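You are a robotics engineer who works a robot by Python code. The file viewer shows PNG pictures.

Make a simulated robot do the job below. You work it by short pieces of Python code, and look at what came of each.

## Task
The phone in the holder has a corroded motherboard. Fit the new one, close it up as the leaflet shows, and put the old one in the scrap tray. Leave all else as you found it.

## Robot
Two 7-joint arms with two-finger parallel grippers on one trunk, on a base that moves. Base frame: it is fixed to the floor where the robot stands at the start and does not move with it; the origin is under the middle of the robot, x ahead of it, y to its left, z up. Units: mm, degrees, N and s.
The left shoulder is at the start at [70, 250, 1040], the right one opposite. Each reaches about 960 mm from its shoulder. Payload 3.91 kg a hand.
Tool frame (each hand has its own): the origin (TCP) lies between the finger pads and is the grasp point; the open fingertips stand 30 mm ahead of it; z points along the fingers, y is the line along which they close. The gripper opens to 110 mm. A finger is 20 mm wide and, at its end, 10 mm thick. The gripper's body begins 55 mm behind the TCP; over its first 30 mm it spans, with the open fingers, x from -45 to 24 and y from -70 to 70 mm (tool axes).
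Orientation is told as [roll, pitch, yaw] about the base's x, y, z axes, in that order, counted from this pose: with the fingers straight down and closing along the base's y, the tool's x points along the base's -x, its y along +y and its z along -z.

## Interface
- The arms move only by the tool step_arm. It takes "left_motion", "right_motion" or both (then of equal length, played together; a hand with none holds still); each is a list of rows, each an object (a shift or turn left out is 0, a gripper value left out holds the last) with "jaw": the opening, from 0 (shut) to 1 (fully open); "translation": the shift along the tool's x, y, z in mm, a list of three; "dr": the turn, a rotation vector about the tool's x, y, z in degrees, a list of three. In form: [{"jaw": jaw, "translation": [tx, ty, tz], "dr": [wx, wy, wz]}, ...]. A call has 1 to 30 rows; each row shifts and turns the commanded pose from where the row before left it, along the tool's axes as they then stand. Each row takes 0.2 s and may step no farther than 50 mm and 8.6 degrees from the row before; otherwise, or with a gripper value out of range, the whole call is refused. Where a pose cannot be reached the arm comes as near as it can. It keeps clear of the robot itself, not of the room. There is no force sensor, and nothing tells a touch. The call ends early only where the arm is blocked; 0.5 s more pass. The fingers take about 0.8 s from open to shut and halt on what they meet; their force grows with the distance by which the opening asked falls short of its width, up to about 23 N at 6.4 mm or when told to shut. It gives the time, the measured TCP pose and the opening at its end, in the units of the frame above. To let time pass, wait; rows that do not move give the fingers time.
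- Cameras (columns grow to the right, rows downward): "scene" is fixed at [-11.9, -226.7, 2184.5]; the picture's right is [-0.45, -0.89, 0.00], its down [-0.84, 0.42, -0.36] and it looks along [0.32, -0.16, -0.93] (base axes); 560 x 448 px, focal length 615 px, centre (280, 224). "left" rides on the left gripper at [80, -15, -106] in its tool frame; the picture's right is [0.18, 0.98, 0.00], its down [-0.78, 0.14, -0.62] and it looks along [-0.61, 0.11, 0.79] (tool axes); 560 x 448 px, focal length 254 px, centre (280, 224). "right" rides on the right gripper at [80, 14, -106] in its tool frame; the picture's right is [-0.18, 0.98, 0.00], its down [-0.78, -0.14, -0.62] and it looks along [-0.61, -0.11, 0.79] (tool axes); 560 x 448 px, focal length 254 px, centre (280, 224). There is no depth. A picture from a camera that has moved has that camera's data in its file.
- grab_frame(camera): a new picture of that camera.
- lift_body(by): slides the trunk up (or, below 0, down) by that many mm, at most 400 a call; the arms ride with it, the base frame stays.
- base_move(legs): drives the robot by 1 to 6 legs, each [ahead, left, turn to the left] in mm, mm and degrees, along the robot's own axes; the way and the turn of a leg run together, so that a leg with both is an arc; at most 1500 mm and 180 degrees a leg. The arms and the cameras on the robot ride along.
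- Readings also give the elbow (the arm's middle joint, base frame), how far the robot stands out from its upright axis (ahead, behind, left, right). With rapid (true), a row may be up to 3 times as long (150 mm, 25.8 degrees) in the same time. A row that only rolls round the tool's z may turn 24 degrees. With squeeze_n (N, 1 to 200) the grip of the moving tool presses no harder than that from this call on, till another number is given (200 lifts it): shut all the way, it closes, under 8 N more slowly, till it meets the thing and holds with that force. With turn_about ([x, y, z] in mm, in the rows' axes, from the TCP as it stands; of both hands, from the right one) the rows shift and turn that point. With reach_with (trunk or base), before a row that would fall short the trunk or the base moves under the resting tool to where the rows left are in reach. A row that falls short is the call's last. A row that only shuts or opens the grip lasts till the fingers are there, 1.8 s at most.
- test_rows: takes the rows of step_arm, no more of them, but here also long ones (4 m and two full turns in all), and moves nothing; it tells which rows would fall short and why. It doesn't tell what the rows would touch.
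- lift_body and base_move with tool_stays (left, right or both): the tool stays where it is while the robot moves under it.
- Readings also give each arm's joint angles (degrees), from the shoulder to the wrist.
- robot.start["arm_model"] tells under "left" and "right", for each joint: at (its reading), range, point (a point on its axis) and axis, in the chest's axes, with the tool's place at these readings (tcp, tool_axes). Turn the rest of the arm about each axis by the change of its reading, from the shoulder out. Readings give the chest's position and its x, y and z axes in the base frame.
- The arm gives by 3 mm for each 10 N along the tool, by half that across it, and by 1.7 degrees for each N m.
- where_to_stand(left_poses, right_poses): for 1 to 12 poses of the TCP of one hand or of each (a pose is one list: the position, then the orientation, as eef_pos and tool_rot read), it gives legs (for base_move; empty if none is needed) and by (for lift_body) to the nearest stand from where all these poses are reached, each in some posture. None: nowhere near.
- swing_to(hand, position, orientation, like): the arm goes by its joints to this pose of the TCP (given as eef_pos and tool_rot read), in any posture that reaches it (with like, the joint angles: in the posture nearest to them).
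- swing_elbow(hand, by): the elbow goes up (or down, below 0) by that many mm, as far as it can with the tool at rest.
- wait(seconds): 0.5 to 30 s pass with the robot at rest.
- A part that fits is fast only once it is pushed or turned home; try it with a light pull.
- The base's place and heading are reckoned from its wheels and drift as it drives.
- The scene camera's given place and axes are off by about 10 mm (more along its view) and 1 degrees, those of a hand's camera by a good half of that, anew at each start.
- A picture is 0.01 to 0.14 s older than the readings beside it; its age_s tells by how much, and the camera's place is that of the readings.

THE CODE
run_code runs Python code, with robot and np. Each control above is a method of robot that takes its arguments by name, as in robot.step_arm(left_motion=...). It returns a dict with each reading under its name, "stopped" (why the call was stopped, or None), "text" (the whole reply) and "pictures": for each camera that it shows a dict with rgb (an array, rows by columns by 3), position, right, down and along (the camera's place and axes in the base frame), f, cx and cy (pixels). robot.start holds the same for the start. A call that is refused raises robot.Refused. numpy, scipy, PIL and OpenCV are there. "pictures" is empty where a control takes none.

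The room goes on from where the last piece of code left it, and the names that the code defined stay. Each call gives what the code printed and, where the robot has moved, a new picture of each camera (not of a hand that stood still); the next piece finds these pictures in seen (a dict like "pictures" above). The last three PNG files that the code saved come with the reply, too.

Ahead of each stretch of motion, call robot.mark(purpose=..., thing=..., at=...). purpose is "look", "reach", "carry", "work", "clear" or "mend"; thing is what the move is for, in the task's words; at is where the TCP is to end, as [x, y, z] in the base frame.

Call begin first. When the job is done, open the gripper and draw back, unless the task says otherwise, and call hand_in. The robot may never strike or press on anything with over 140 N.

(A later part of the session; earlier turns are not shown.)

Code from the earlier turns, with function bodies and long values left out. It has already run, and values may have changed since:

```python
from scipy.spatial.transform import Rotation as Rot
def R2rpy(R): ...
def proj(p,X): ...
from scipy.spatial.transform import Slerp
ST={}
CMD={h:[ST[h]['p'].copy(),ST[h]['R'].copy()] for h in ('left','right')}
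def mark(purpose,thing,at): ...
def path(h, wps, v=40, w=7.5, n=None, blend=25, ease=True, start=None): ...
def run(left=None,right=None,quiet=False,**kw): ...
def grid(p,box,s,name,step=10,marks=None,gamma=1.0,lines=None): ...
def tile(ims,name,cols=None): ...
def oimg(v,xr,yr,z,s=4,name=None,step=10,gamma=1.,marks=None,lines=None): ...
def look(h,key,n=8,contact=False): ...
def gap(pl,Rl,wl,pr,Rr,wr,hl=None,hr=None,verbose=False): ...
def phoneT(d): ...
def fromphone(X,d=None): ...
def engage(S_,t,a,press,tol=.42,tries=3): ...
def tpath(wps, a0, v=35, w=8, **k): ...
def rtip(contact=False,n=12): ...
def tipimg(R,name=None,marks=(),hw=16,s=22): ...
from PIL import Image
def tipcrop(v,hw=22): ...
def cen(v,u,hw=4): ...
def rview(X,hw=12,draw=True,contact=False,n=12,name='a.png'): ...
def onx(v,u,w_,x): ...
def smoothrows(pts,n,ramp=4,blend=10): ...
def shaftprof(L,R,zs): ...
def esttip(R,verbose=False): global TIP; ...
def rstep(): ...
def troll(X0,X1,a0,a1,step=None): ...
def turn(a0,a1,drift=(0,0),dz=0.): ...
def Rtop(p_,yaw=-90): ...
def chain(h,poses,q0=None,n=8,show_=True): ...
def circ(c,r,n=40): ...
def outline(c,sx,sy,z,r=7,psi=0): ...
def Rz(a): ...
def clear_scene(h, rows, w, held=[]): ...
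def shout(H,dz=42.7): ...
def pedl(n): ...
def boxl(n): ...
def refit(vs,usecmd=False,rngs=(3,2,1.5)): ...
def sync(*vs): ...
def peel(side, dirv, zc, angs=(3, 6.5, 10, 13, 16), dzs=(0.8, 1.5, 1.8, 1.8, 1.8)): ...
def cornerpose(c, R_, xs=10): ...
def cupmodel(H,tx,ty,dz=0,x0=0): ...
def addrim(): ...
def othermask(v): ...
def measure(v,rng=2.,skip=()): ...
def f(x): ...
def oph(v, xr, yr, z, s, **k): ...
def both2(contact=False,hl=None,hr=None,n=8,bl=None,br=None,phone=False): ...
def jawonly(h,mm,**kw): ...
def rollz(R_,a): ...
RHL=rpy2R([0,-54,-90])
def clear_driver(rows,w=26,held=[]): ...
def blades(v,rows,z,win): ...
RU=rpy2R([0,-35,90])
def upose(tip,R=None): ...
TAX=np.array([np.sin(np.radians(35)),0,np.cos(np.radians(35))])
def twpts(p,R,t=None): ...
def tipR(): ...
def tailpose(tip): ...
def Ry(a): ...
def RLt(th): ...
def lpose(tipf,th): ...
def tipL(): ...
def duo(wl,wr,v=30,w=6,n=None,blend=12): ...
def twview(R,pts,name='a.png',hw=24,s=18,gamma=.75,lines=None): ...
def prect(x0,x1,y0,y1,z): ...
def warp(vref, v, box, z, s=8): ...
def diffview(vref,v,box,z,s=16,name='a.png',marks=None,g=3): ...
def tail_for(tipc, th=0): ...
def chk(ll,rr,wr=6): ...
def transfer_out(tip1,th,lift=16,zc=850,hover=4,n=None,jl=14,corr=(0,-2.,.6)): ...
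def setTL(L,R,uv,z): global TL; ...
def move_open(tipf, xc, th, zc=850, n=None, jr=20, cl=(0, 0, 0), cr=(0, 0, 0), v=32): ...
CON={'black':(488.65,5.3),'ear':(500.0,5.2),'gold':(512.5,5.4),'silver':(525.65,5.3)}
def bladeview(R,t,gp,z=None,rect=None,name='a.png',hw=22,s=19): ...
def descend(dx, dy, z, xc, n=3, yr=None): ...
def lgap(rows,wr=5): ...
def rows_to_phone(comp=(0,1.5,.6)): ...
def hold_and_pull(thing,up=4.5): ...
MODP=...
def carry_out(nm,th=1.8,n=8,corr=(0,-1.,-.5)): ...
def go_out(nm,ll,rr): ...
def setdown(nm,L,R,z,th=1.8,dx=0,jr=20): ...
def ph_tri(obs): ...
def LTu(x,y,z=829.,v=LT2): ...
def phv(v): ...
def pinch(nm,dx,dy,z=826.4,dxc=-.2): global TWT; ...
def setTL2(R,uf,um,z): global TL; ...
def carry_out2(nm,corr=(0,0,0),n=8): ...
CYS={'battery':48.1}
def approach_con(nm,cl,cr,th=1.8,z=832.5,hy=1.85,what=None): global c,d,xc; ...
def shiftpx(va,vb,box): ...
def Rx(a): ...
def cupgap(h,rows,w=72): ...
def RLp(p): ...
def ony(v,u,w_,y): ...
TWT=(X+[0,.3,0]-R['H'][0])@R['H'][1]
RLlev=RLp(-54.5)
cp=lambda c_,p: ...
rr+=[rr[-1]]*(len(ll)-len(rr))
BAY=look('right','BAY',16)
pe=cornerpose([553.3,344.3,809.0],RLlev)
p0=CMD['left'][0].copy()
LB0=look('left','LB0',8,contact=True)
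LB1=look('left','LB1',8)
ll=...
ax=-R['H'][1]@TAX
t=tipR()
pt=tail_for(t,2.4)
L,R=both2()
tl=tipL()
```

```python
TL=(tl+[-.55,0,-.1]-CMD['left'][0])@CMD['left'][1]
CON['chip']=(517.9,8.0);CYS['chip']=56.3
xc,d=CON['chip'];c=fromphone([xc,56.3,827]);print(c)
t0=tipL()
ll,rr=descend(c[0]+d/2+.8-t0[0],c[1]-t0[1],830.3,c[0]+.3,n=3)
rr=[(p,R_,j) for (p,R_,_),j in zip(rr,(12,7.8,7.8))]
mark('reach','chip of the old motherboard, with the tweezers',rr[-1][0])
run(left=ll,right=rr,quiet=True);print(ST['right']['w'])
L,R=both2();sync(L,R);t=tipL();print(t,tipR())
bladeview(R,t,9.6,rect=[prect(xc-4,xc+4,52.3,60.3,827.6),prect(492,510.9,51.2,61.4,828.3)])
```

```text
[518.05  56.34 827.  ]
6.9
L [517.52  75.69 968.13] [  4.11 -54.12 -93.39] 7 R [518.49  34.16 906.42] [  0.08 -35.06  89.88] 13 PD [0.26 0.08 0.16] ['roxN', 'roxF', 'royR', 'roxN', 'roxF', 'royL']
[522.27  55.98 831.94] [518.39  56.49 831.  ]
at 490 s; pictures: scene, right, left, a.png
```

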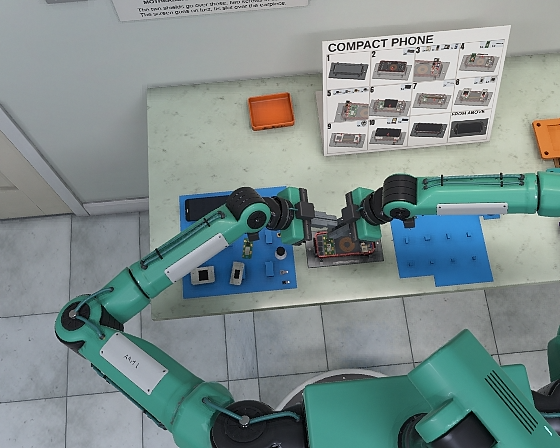

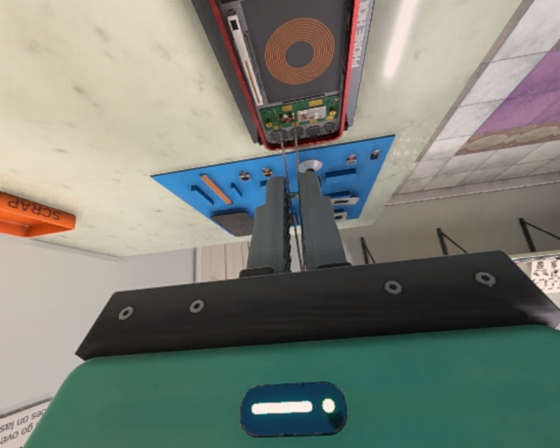

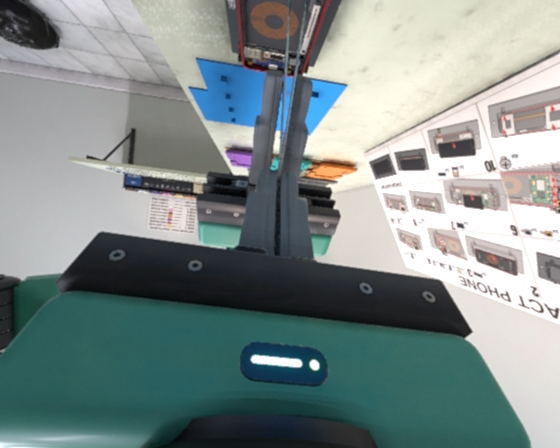

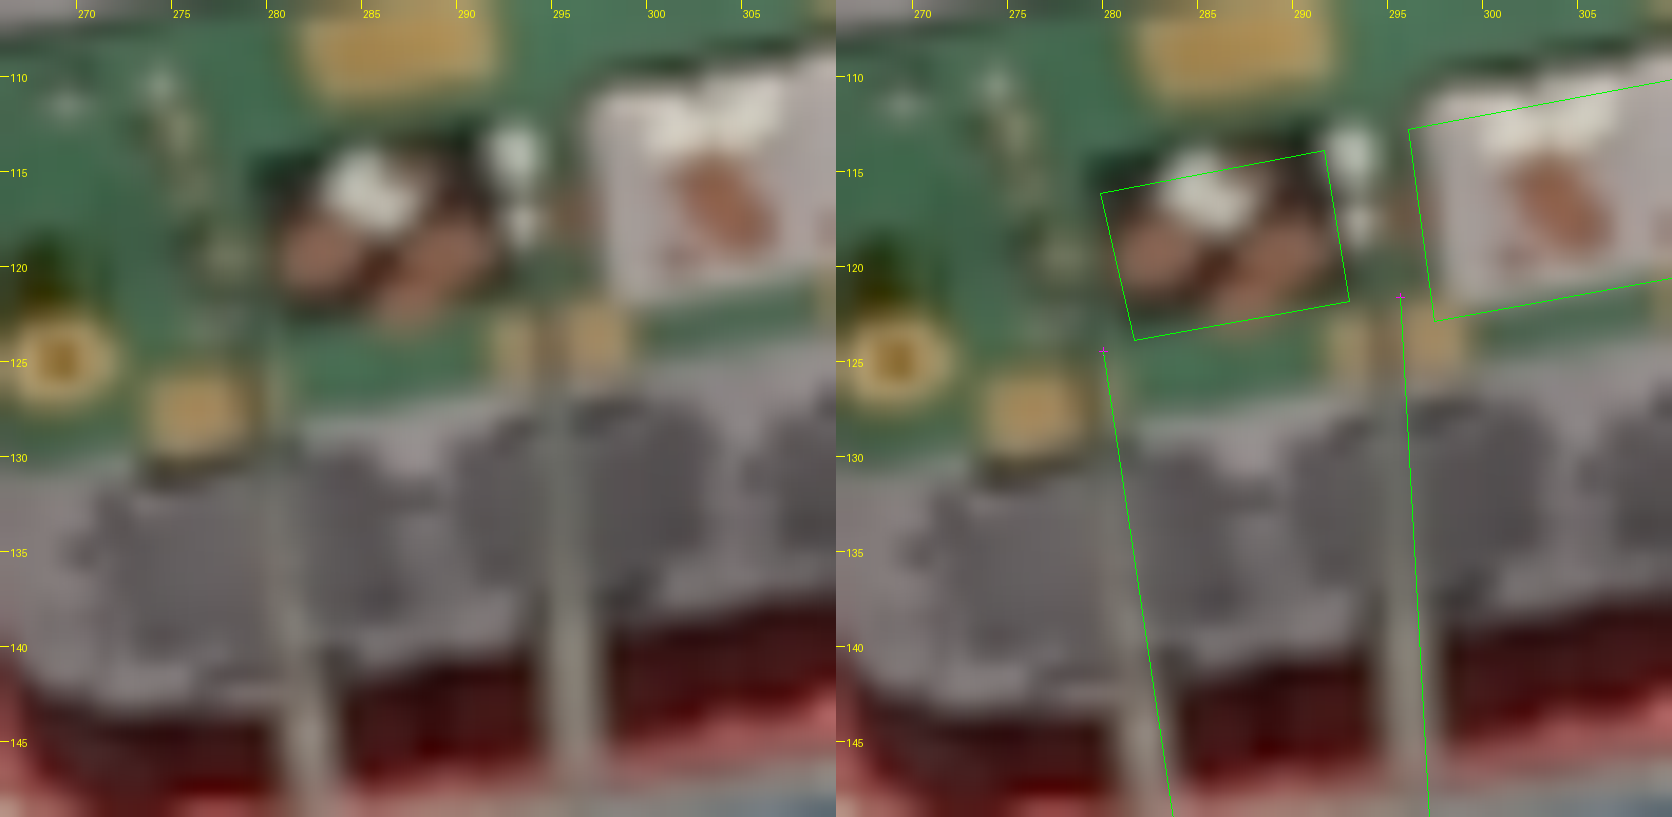

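```python
def pinch2(what,dx,dy,z,xr,jr=None,box=(266,106,310,146)):
    ll,rr=descend(dx,dy,z,xr)
    rr=[(p+[0,0,.7],R_,jr) for p,R_,_ in rr]
    mark('work','pinch '+what,rr[-1][0])
    run(left=ll,right=rr,quiet=True)
    La,Ra=both2(contact='left');ta=La['H'][0]+La['H'][1]@TL;print('tip',ta,'lag',La['H'][0]-CMD['left'][0],Ra['H'][0]+Ra['H'][1]@TWT)
    jawonly('right',0)
    L,R=both2(contact='both');tb=L['H'][0]+L['H'][1]@TL;tr=R['H'][0]+R['H'][1]@TWT;print(tb,tr)
    tile([grid(Ra,box,19,None,step=5,gamma=.75,marks=proj(Ra,np.array([ta+[.55,-.75,0]]))),grid(R,box,19,None,step=5,gamma=.75,marks=proj(R,np.array([tr+[d/2+.5,-.75,0],tr+[-d/2-.5,-.75,0]])))],'a.png')
    return L,R
L,R=pinch2('the chip of the old motherboard',.1,0,826.1,tipR()[0]-.1)
```

```text
L [517.68  75.57 963.23] [  4.31 -54.19 -93.57] 7 R [518.61  33.14 902.51] [  0.05 -35.07  89.89] 12 PD [0.26 0.07 0.16] ['roxN', 'roxF', 'royR', 'roxN', 'roxF', 'royL']
tip [522.7   55.22 827.14] lag [ 0.07 -0.12  0.93] [518.49  55.56 827.11]
right jaw 0 w 5.0 dt 0.6
L [517.84  75.67 963.3 ] [  4.25 -54.24 -93.55] 7 R [518.76  33.32 902.36] [  0.13 -35.    89.78] 13 PD [0.3  0.06 0.17] ['roxN', 'roxF', 'royR', 'roxN', 'roxF', 'royL']
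[522.76  55.2  827.22] [518.58  55.64 826.93]
at 492 s; pictures: scene, right, left, a.png
```

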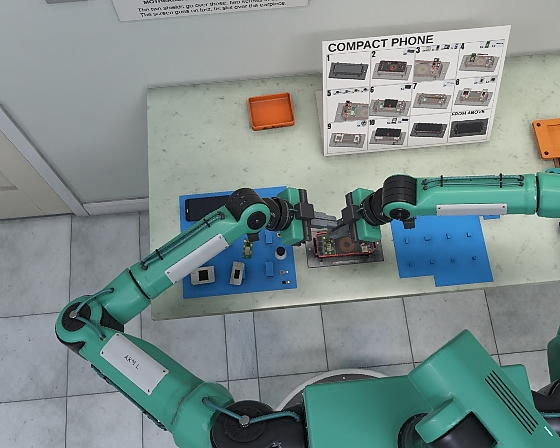

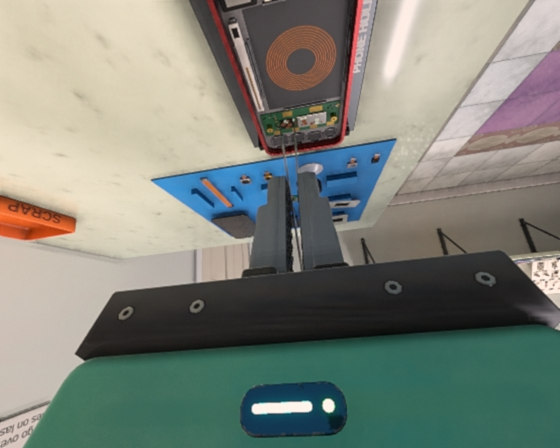

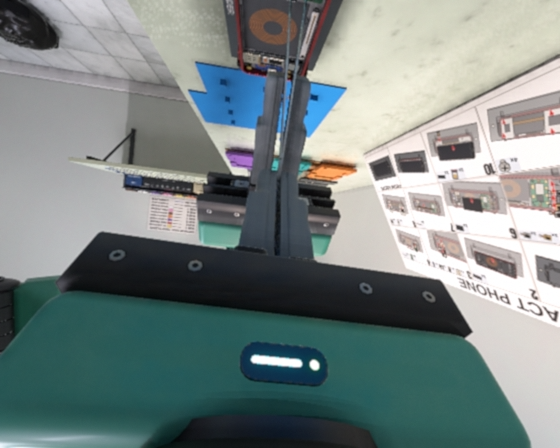

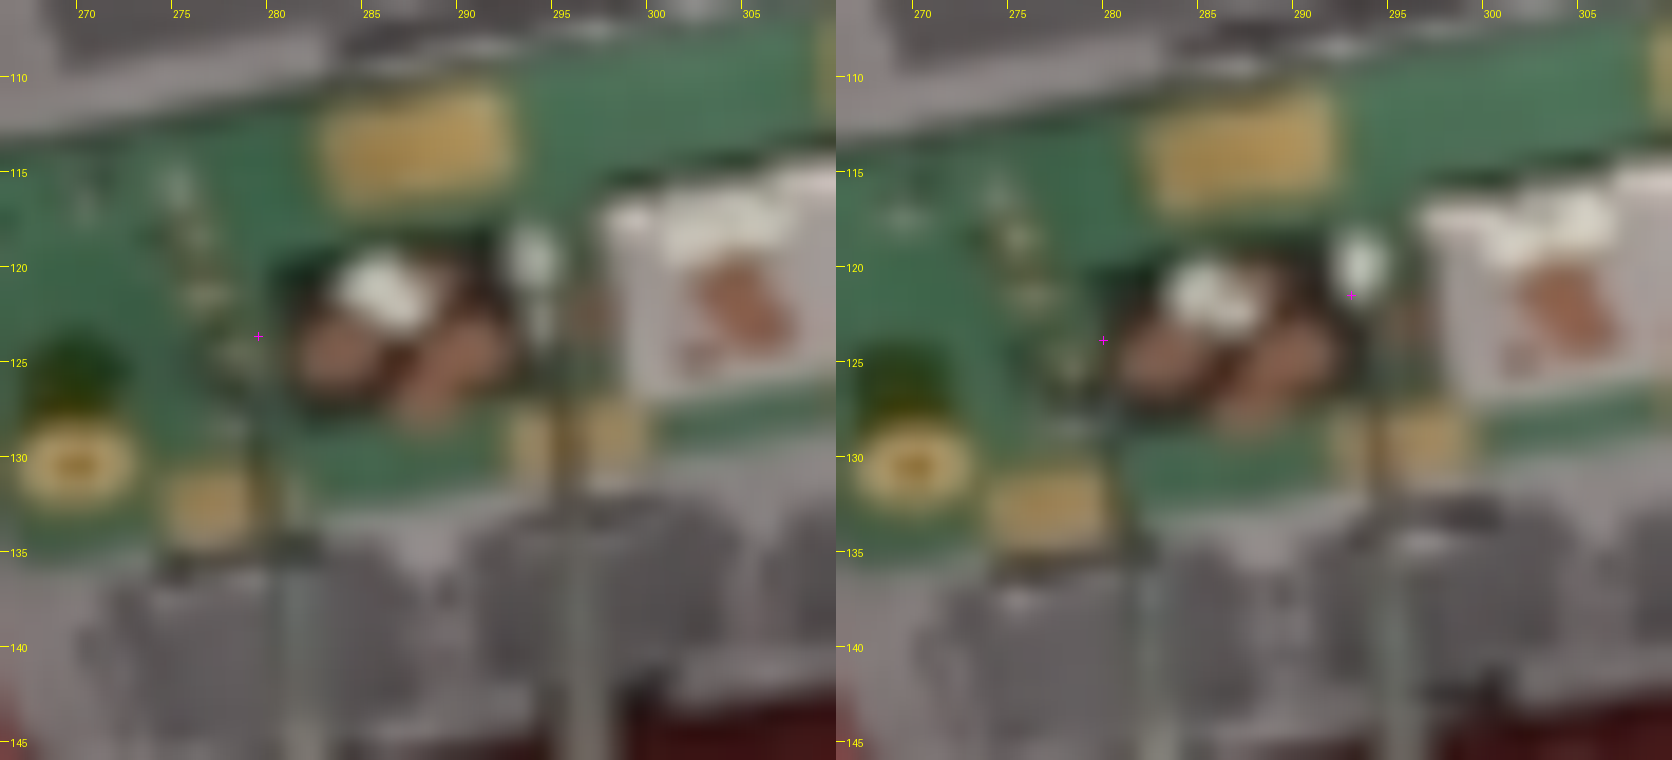

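```python
TWT=(np.array([518.4,55.9,827.0])-R['H'][0])@R['H'][1];print(TWT)
Rm0=R
L,R=hold_and_pull('the old motherboard',up=7)
print([shiftpx(Rm0,R,b) for b in ((298,108,330,128),(262,112,280,136))])
tile([Image.fromarray(L['rgb']).crop((210,150,350,230)).resize((980,560),Image.BICUBIC),grid(R,(250,90,350,160),9,None,gamma=.75)],'a.png')
```

```text
[24.72  0.28 74.68]
[19, 20, 27, 24, 19, 16, 20, 29]
L [508.64  79.47 848.74] [  0.19 -54.03 -90.37] 3 R [518.66  32.74 902.45] [  0.12 -34.98  89.86] 12 PD [0.33 0.09 0.16] ['roxN', 'roxF', 'royL']
w 58.8 5.0
L [508.6   79.72 848.69] [  0.24 -54.05 -90.5 ] 3 R [517.63  33.49 909.07] [  0.09 -35.06  89.88] 11 PD [0.27 0.03 0.18] ['roxN', 'roxF', 'royL']
w 5.0 lag [-0.75 -0.16 -0.16]
[(array([-0.13, -0.48], dtype=float32), 0.89), (array([ 1.68, -0.38], dtype=float32), 0.299)]
at 496 s; pictures: scene, right, left, a.png
```

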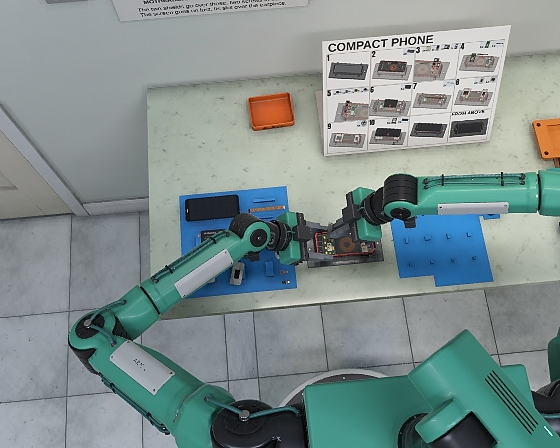

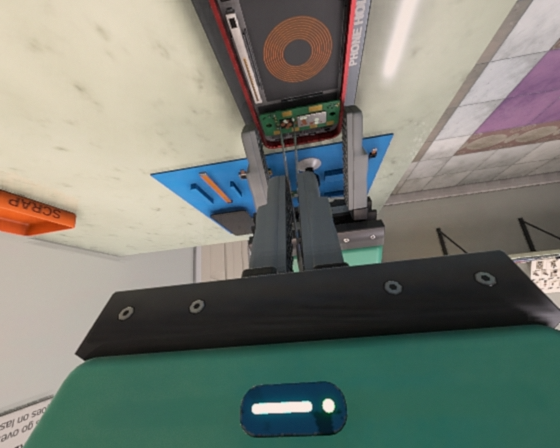

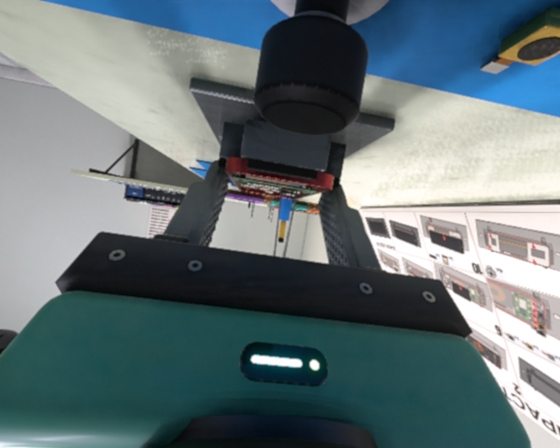

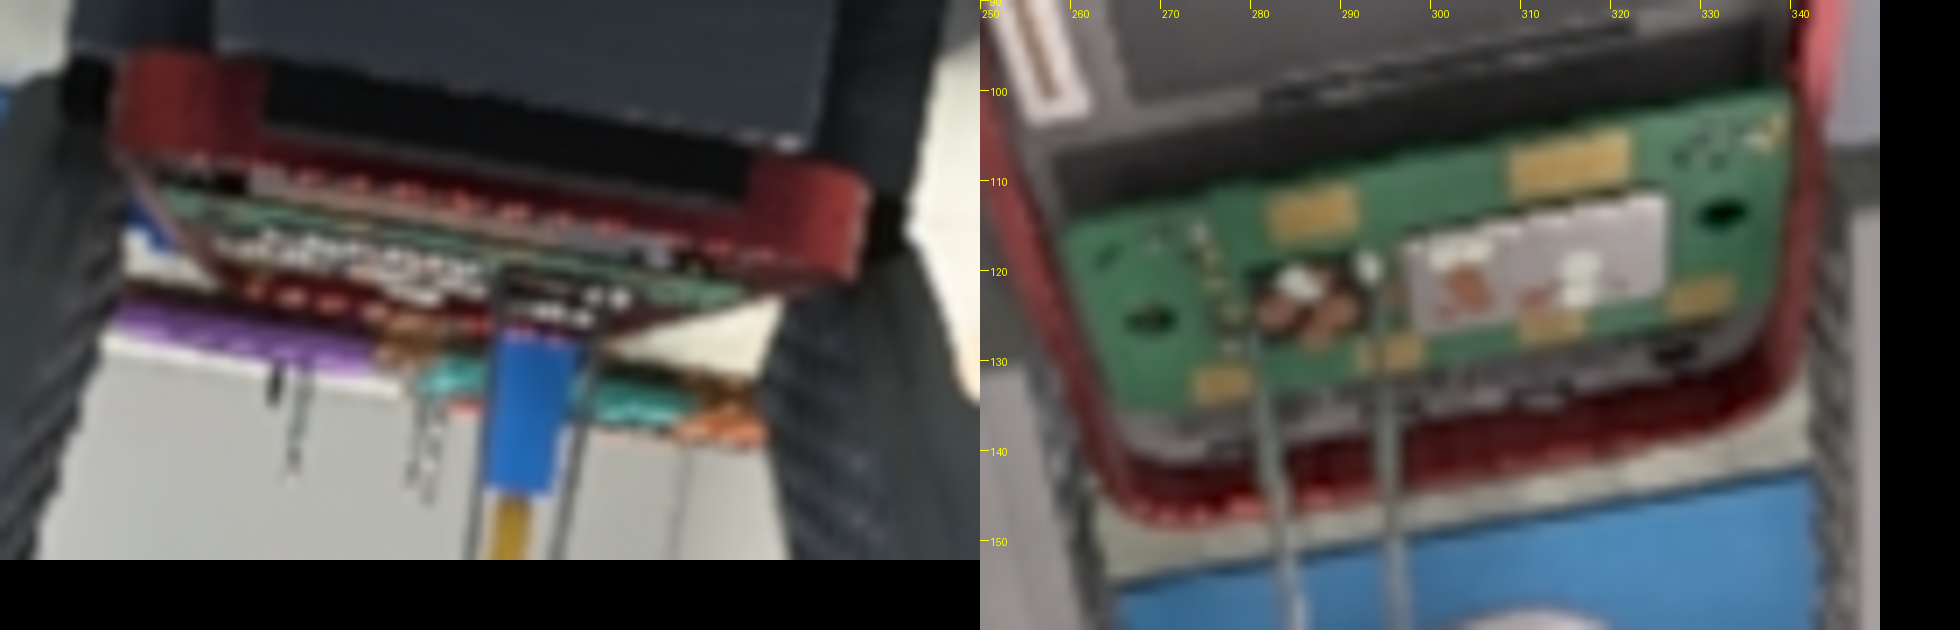

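```python
MODP['old board']=np.array([557.7,194.0,811.9])
ll,rr=transfer_out(MODP['old board'],2.4,n=9,hover=5,corr=(-.5,-.5,-.5),zc=853)
print([round(gap(a[0],a[1],a[2] or 1,b[0],b[1],5)) for a,b in zip(ll,rr)],[np.round(b[0]+RU@TWT) for b in rr])
mark('carry','old motherboard to the pedestal',rr[-1][0])
run(left=ll,right=rr,quiet=True)
L,R=both2();print('arrive',L['H'][0]-CMD['left'][0],R['H'][0]-CMD['right'][0])
t=R['H'][0]+R['H'][1]@TWT;ax=-R['H'][1]@TAX;print(t,tail_for(t,2.4),ST['right']['w'])
NB2=look('right','NB2',16);refit([NB2],usecmd=True)
tile([grid(L,(250,130,310,210),10,None,marks=[proj(L,t+ax*s) for s in (100,107,111,120)]),grid(NB2,(245,90,385,190),9,None,gamma=.8,marks=[proj(R,t)])],'a.png')
```

```text
[42, 43, 41, 34, 21, 17, 16, 24, 26, 18, 18, 18] [array([518.,  56., 838.]), array([518.,  56., 844.]), array([518.,  56., 850.]), array([521.,  65., 852.]), array([526.,  84., 851.]), array([531., 102., 849.]), array([537., 121., 846.]), array([542., 140., 844.]), array([547., 158., 841.]), array([552., 175., 836.]), array([556., 189., 825.]), array([558., 194., 817.])]
L [556.62 212.98 952.88] [  4.12 -53.86 -93.42] 10 R [557.6  172.3  891.48] [  0.15 -34.93  89.76] 18 PD [ 0.11 -0.07  0.19] ['roxN', 'rixF', 'riyL']
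arrive [ 0.5   1.09 -0.22] [-0.38  0.89 -0.78]
[557.23 194.8  816.09] [556.15 213.19 952.79] 5.0
at 499 s; pictures: scene, right, left
```

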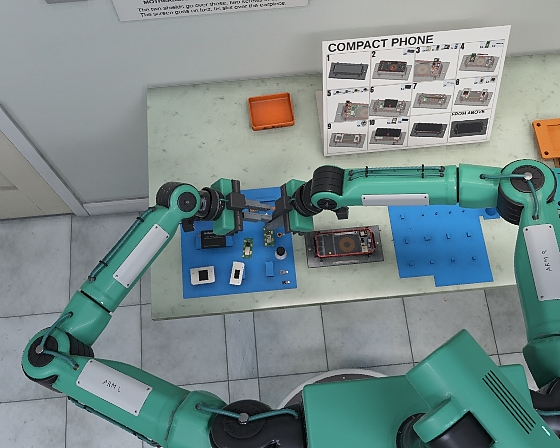

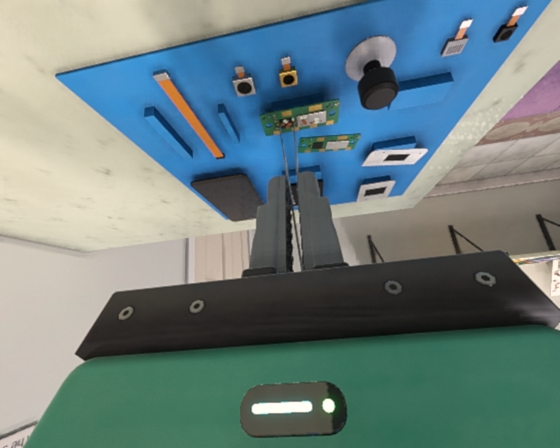

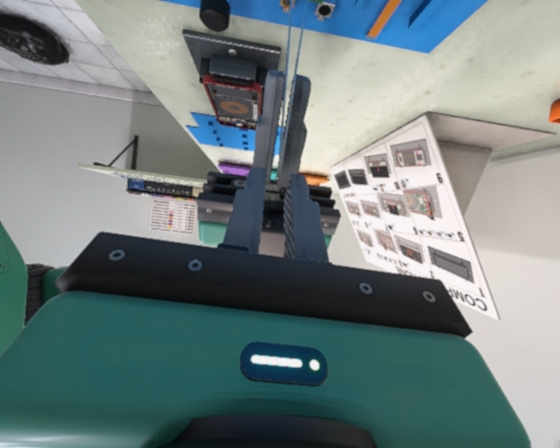

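```python
L,R,t=setdown('old board',L,R,811.9,th=2.4)
oimg(R,(495,560),(222,268),804.,14,name='b.png',gamma=.75,step=5,marks=[(547.3,242.6),(505.0,249.9),(535.6,245.1)])
```

```text
left w 1.2
L [556.37 213.25 948.38] [  3.87 -53.95 -93.3 ] 11 R [557.47 172.83 887.67] [  0.14 -35.    89.77] 16 PD [ 0.1  -0.07  0.19] ['roxN', 'riyL']
right jaw 20 w 20.2 dt 1.0
L [556.27 213.27 948.41] [  3.98 -53.95 -93.28] 12 R [557.74 172.77 887.41] [ -0.06 -34.88  89.94] 18 PD [ 0.1  -0.07  0.19] ['roxN', 'riyL']
[557.1  195.41 812.31]
at 501 s; pictures: scene, right, left, a.png, b.png
```

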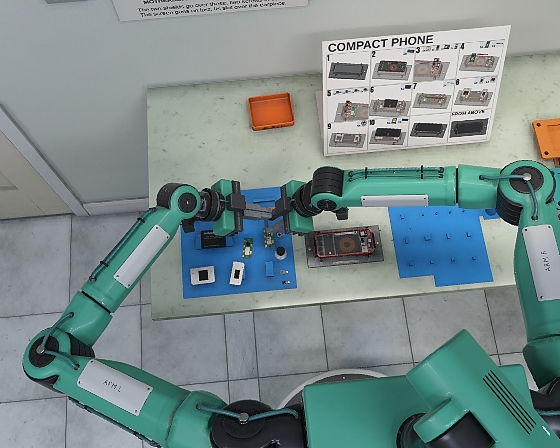

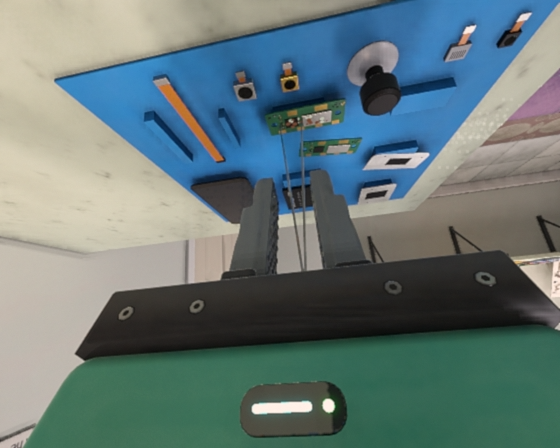

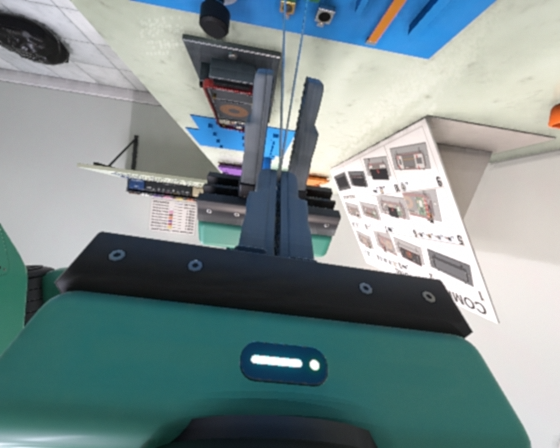

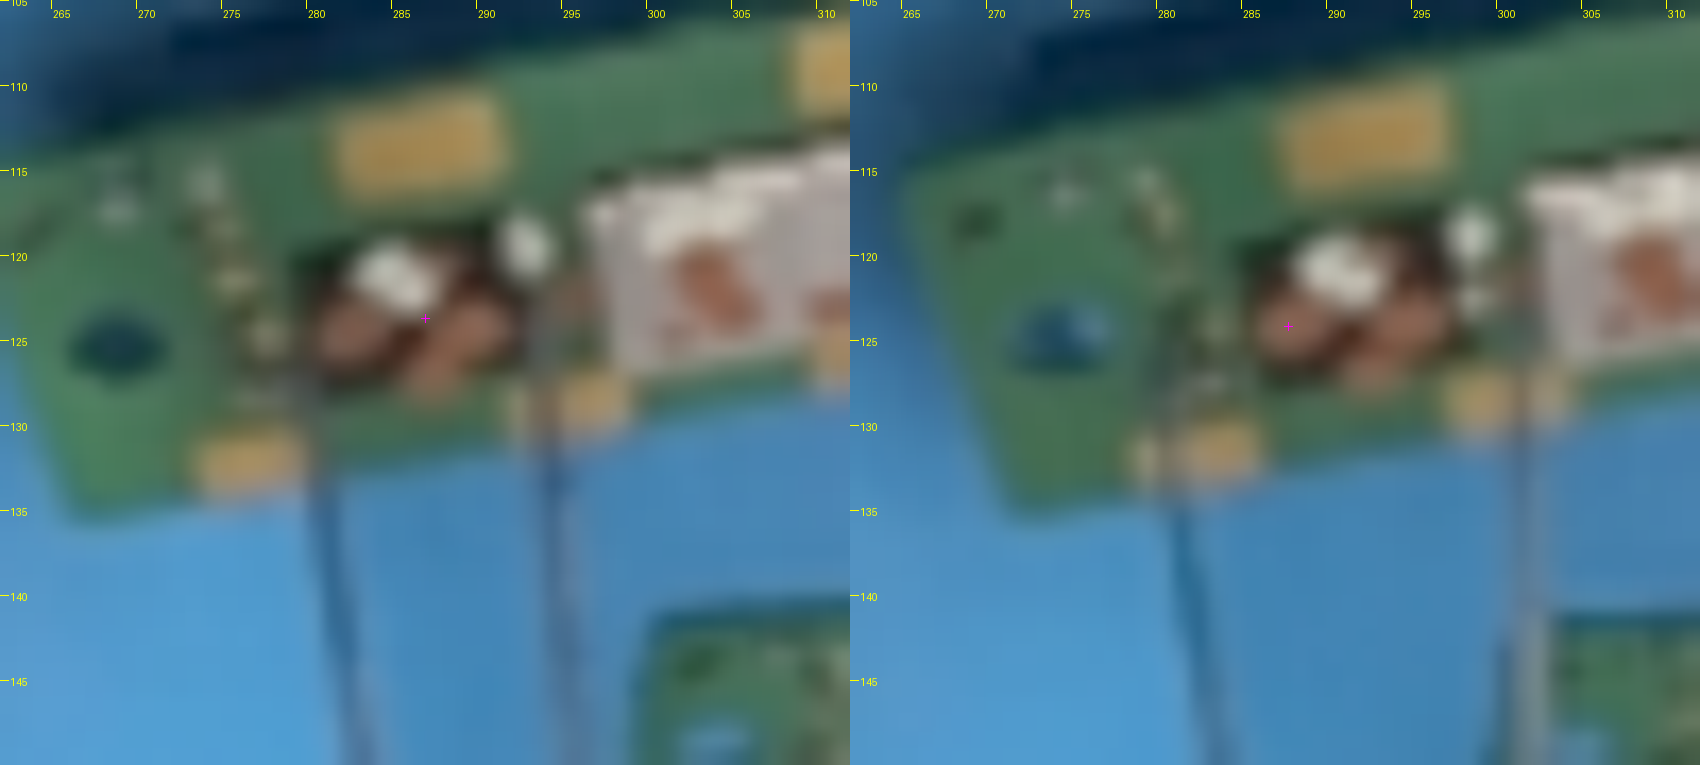

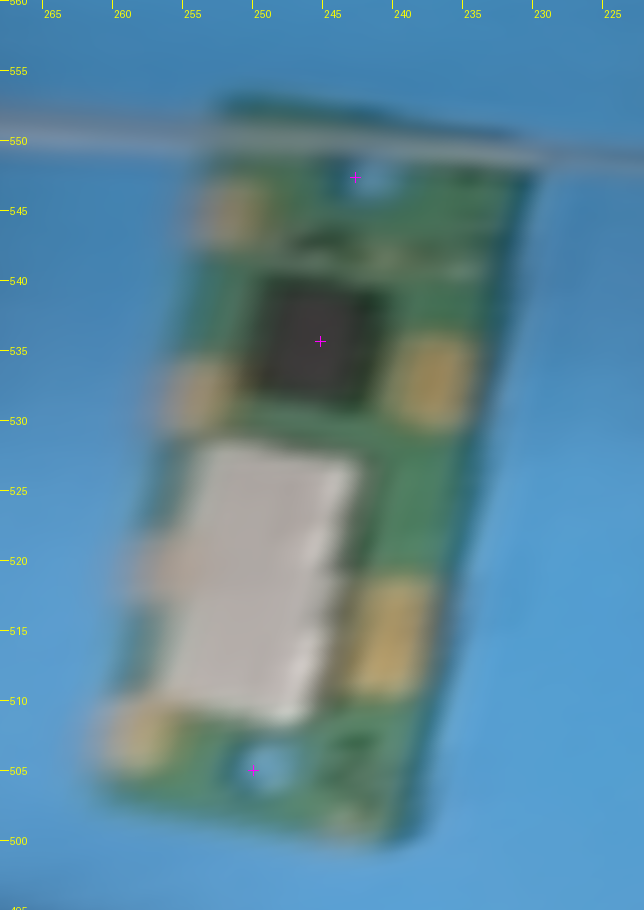

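```python
sync(L,R)
OLDB=look('right','OLDB',12);refit([OLDB],usecmd=True)
setTL2(R,(279.9,123.9),(301.4,120.0),812.3)
PSI=0.
def RLt(th,psi=None): return Rz(PSI if psi is None else psi)@Ry(-th)@RHL
def RUp(psi=None): return Rz(PSI if psi is None else psi)@RU
def EX(): return Rz(PSI)[:,0]
def EY(): return Rz(PSI)[:,1]
def move_open(cen,off,th,psi=0,zc=850,n=None,jr=20,cl=(0,0,0),cr=(0,0,0),v=32,up=16):
    # both hands take the open tweezers to a part with centre cen; the fixed tip stands off beyond that centre
    global PSI
    ps0=PSI;PSI=psi
    cen=np.asarray(cen,float);tipf=cen+EX()*off;t0=tipL();r0=tipR();d=tipf-t0
    w1=t0+d*.04;w1[2]=t0[2]+up;w2=t0+d*.35;w2[2]=zc;w3=t0+d*.93;w3[2]=max(tipf[2]+up*.7,zc-8)
    Ra=CMD['left'][1];Rb=RLt(th);sl=Slerp([0,1],Rot.from_matrix([Ra,Rb]));Rm=lambda f:sl([f]).as_matrix()[0]
    T=path('left',[(w1,Rm(.05)),(w2,Rm(.4)),(w3,Rm(.95)),(tipf,Rb)],v=v,w=4,blend=min(16,up),n=n,start=(t0,Ra));n=len(T)
    o0=r0-t0;o1=cen-tipf;ll=[];rr=[];tot=max(Rot.from_matrix(Ra.T@Rb).magnitude(),1e-9)
    for i,(q,Rq,_) in enumerate(T):
        f=(i+1)/n;g=Rot.from_matrix(Ra.T@Rq).magnitude()/tot if abs(psi-ps0)>.01 else 1;Rr=RUp(ps0+(psi-ps0)*g)
        ll.append((q-Rq@TL+f*np.array(cl),Rq,None));rr.append((upose(q+o0+(o1-o0)*f,Rr)+f*np.array(cr),Rr,jr))
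    return ll,rr
NC=np.array([535.6,245.1,803.9])
ll,rr=move_open(NC+[0,0,4.5],4.9,2.4,psi=-9.8,zc=824,v=22,up=10,cl=(0,0,0),cr=(0,0,0))
print([round(gap(a[0],a[1],1,b[0],b[1],20)) for a,b in zip(ll,rr)],[np.round(a[0]+a[1]@TL) for a in ll],[R2rpy(b[1]).round() for b in rr])
mark('reach','chip of the new motherboard, with the tweezers',rr[-1][0])
run(left=ll,right=rr,quiet=True)
L,R=both2();print('arrive',L['H'][0]-CMD['left'][0],R['H'][0]-CMD['right'][0]);sync(L,R);t=tipL();print(t,tipR(),NC+EX()*4.8)
def bladeview(R,t,gp,rect=None,name='a.png',hw=22,s=19):
    tail=CMD['left'][0]+CMD['left'][1]@[10,0,30];ls=[]
    for q in (t+.55*EX()-.75*EY(),t-(gp+.55)*EX()-.75*EY()): ls.append([q,q+(tail-q)*.2-2*EY()])
    twview(R,[ls[0][0],ls[1][0]],name=name,hw=hw,s=s,lines=ls+(rect or []))
def lrect(c_,x0,x1,y0,y1,z,psi=None):
    P=np.array([[x0,y0,0],[x1,y0,0],[x1,y1,0],[x0,y1,0],[x0,y0,0]])@Rz(PSI if psi is None else psi).T+[c_[0],c_[1],z];return P
bladeview(R,t,13.8,rect=[lrect(NC,-4,4,-4,4,804.7),lrect(NC,-25.9,-7,-5.1,5.1,805.4)])
```

```text
fixed [561.76 194.43 812.3 ] from moving [561.93 194.31 812.4 ] TL [99.06 -0.12 95.33] tail [557.35 194.88 922.71]
[18, 19, 19, 19, 19] [array([561., 197., 819.]), array([555., 210., 823.]), array([549., 225., 820.]), array([543., 239., 815.]), array([540., 244., 808.])] [array([  0., -35.,  90.]), array([  0., -35.,  87.]), array([  0., -35.,  84.]), array([  0., -35.,  81.]), array([  0., -35.,  80.])]
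L [538.59 263.99 945.71] [   4.28  -53.75 -103.26] 16 R [532.4  221.12 883.76] [ -0.06 -35.01  80.14] 17 PD [ 0.25 -0.03  0.18] ['riyL']
arrive [0.44 0.15 1.25] [ 0.37 -1.68  0.01]
[540.87 244.42 809.65] [535.97 243.42 808.41] [540.33 244.28 803.9 ]
at 503 s; pictures: scene, right, left, a.png
```

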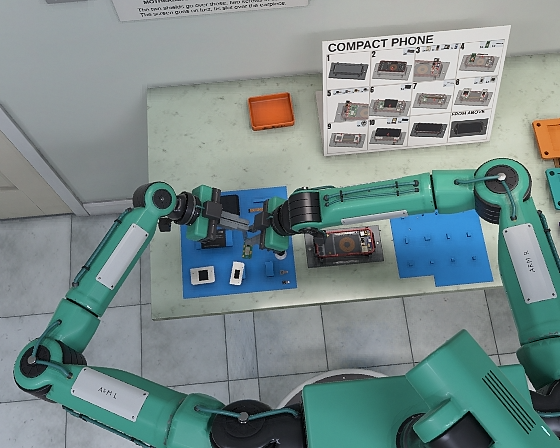

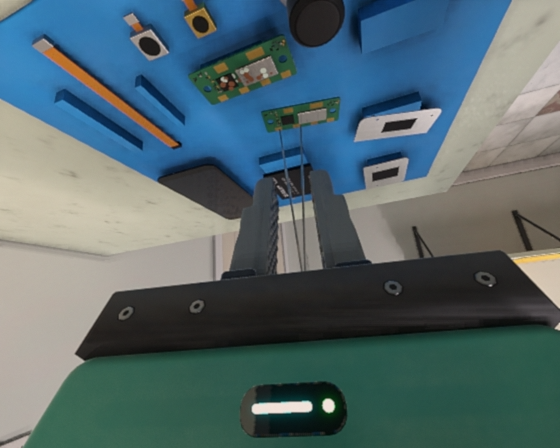

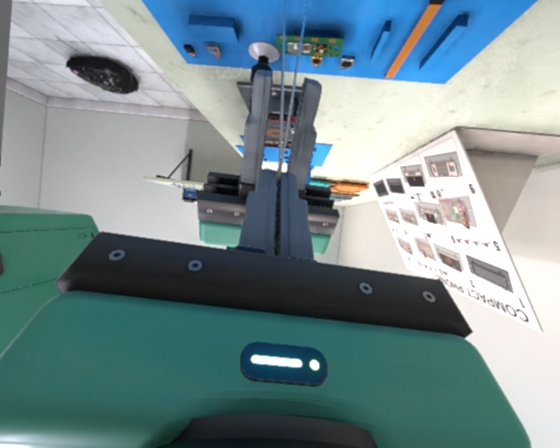

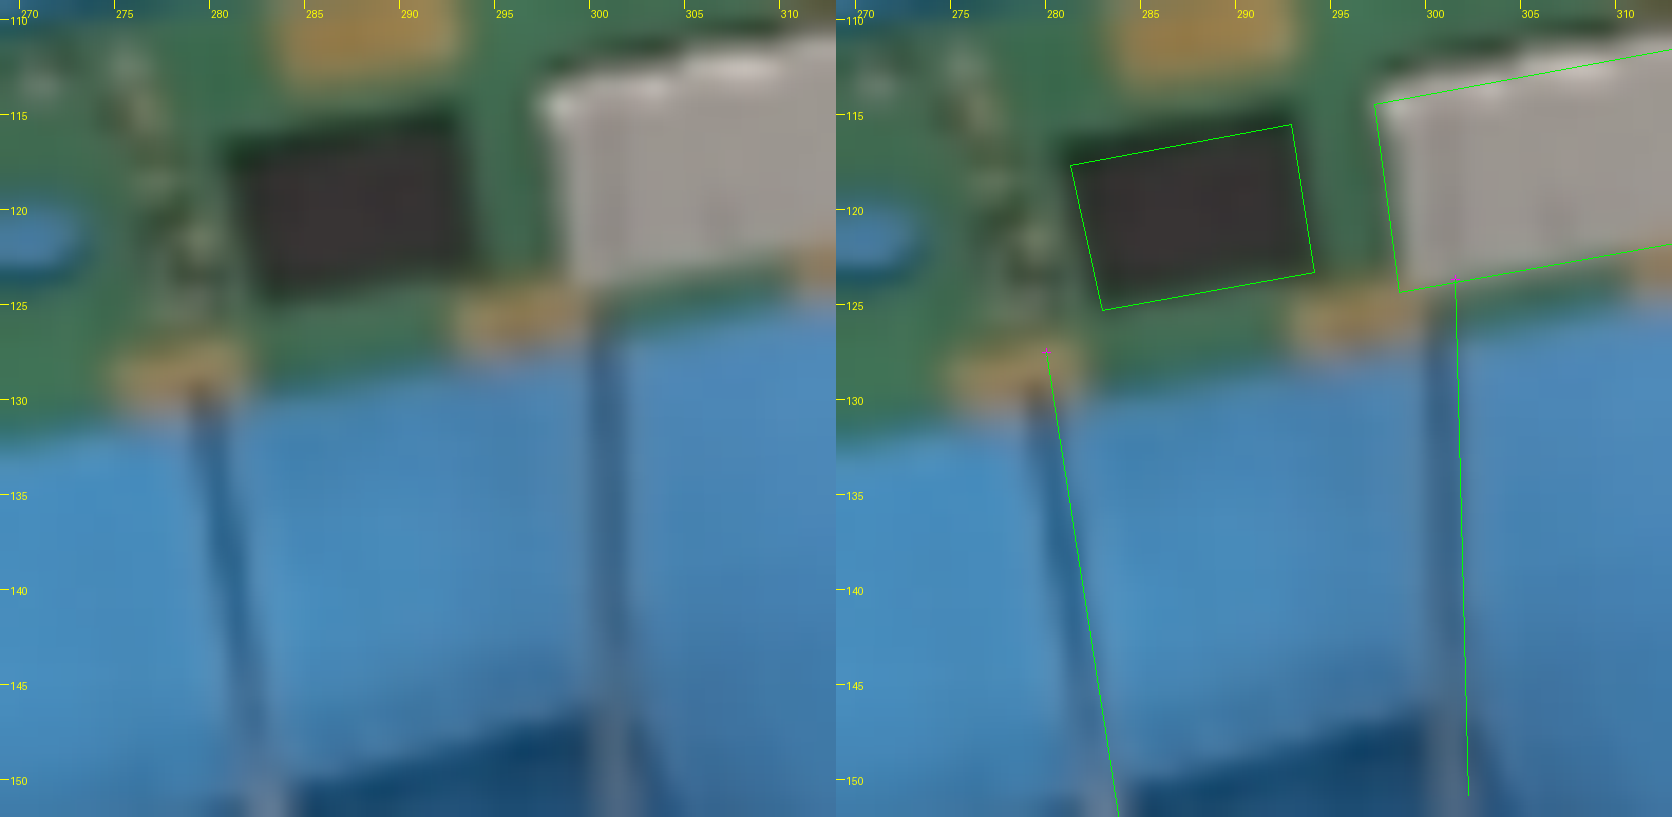

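```python
TL=(t+.5*EX()+1.0*EY()+[0,0,.2]-CMD['left'][0])@CMD['left'][1]
def goto2(tipf,cenr,n=2,jaws=None,dzr=0):
    # left: fixed tip to tipf; right: its tip point to cenr; sideways first, then down
    t0=tipL();pl=CMD['left'][0].copy();pr=CMD['right'][0].copy();Rr=RUp();pe=upose(cenr,Rr)+[0,0,dzr];ll=[];rr=[]
    for i in range(n):
        f=np.array([min(1,(i+1)/max(n-1,1))]*2+[(i+1)/n]);ll.append((pl+(np.asarray(tipf)-t0)*f,CMD['left'][1],None));rr.append((pr+(pe-pr)*f,Rr,jaws[i] if jaws else None))
    return ll,rr
ll,rr=goto2(NC+4.8*EX()+[0,0,2.8],NC+.3*EX()+[0,0,2.8],n=3,jaws=(12,7.8,7.8))
run(left=ll,right=rr,quiet=True);print(ST['right']['w'])
L,R=both2();sync(L,R);t=tipL();print((t-NC)@Rz(PSI),(tipR()-NC)@Rz(PSI))
bladeview(R,t,9.6,rect=[lrect(NC,-4,4,-4,4,804.7),lrect(NC,-25.9,-7,-5.1,5.1,805.4)])
```

```text
8.8
L [537.24 263.24 942.17] [   4.23  -53.73 -103.2 ] 16 R [532.11 223.97 881.85] [ -0.07 -34.76  80.26] 19 PD [0.25 0.   0.18] []
[4.61 0.25 2.41] [-0.12  1.17  2.59]
at 504 s; pictures: scene, right, left, a.png
```

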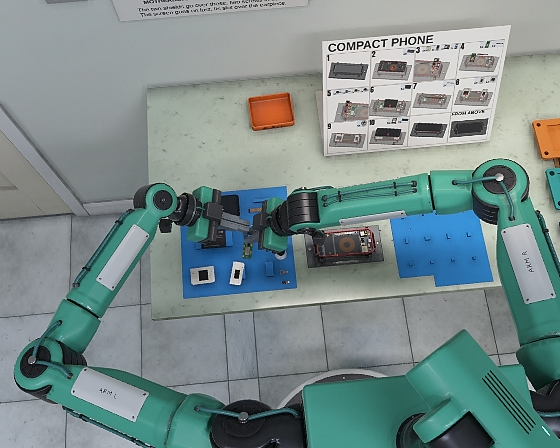

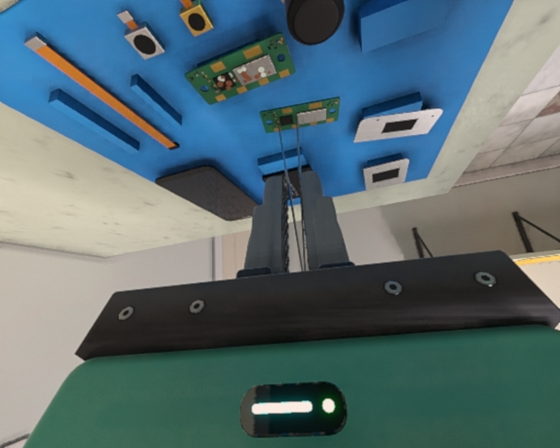

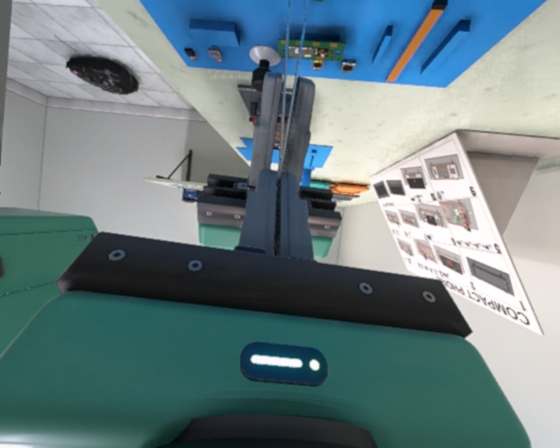

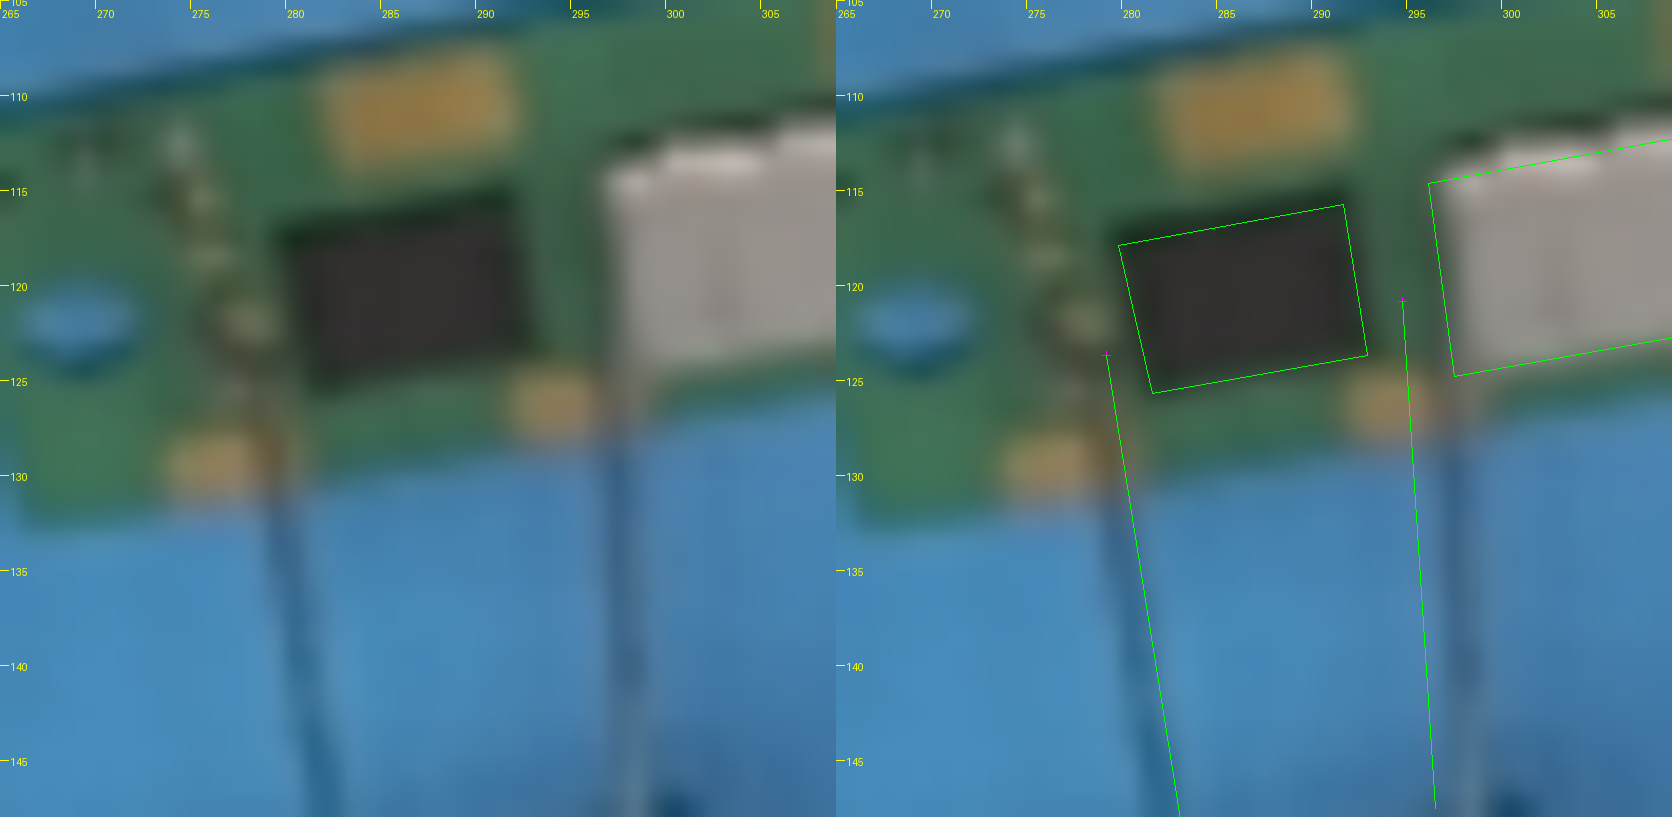

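```python
t=tipL()
ll,rr=goto2(np.r_[(t-.5*EX()-.2*EY())[:2],803.1],np.r_[(NC+.75*EX())[:2],803.9],n=2)
ll=[(np.r_[ll[-1][0][:2],CMD['left'][0][2]],ll[0][1],None)]+ll;rr=[(np.r_[rr[-1][0][:2],CMD['right'][0][2]],rr[0][1],None)]+rr
mark('work','pinch the chip of the new motherboard',rr[-1][0])
run(left=ll,right=rr,quiet=True)
La,Ra=both2(contact='left');ta=La['H'][0]+La['H'][1]@TL;print('tip',(ta-NC)@Rz(PSI),'lag',La['H'][0]-CMD['left'][0],(Ra['H'][0]+Ra['H'][1]@TWT-NC)@Rz(PSI))
bladeview(Ra,ta,9.6,rect=[lrect(NC,-4,4,-4,4,804.7),lrect(NC,-25.9,-7,-5.1,5.1,805.4)])
```

```text
L [536.38 263.05 941.33] [   4.47  -53.82 -103.4 ] 14 R [532.59 222.64 879.58] [ -0.07 -34.76  80.23] 18 PD [0.25 0.   0.18] []
tip [4.36 0.15 1.56] lag [-0.33 -0.08  2.37] [ 0.67 -0.38  0.23]
at 505 s; pictures: scene, a.png
```

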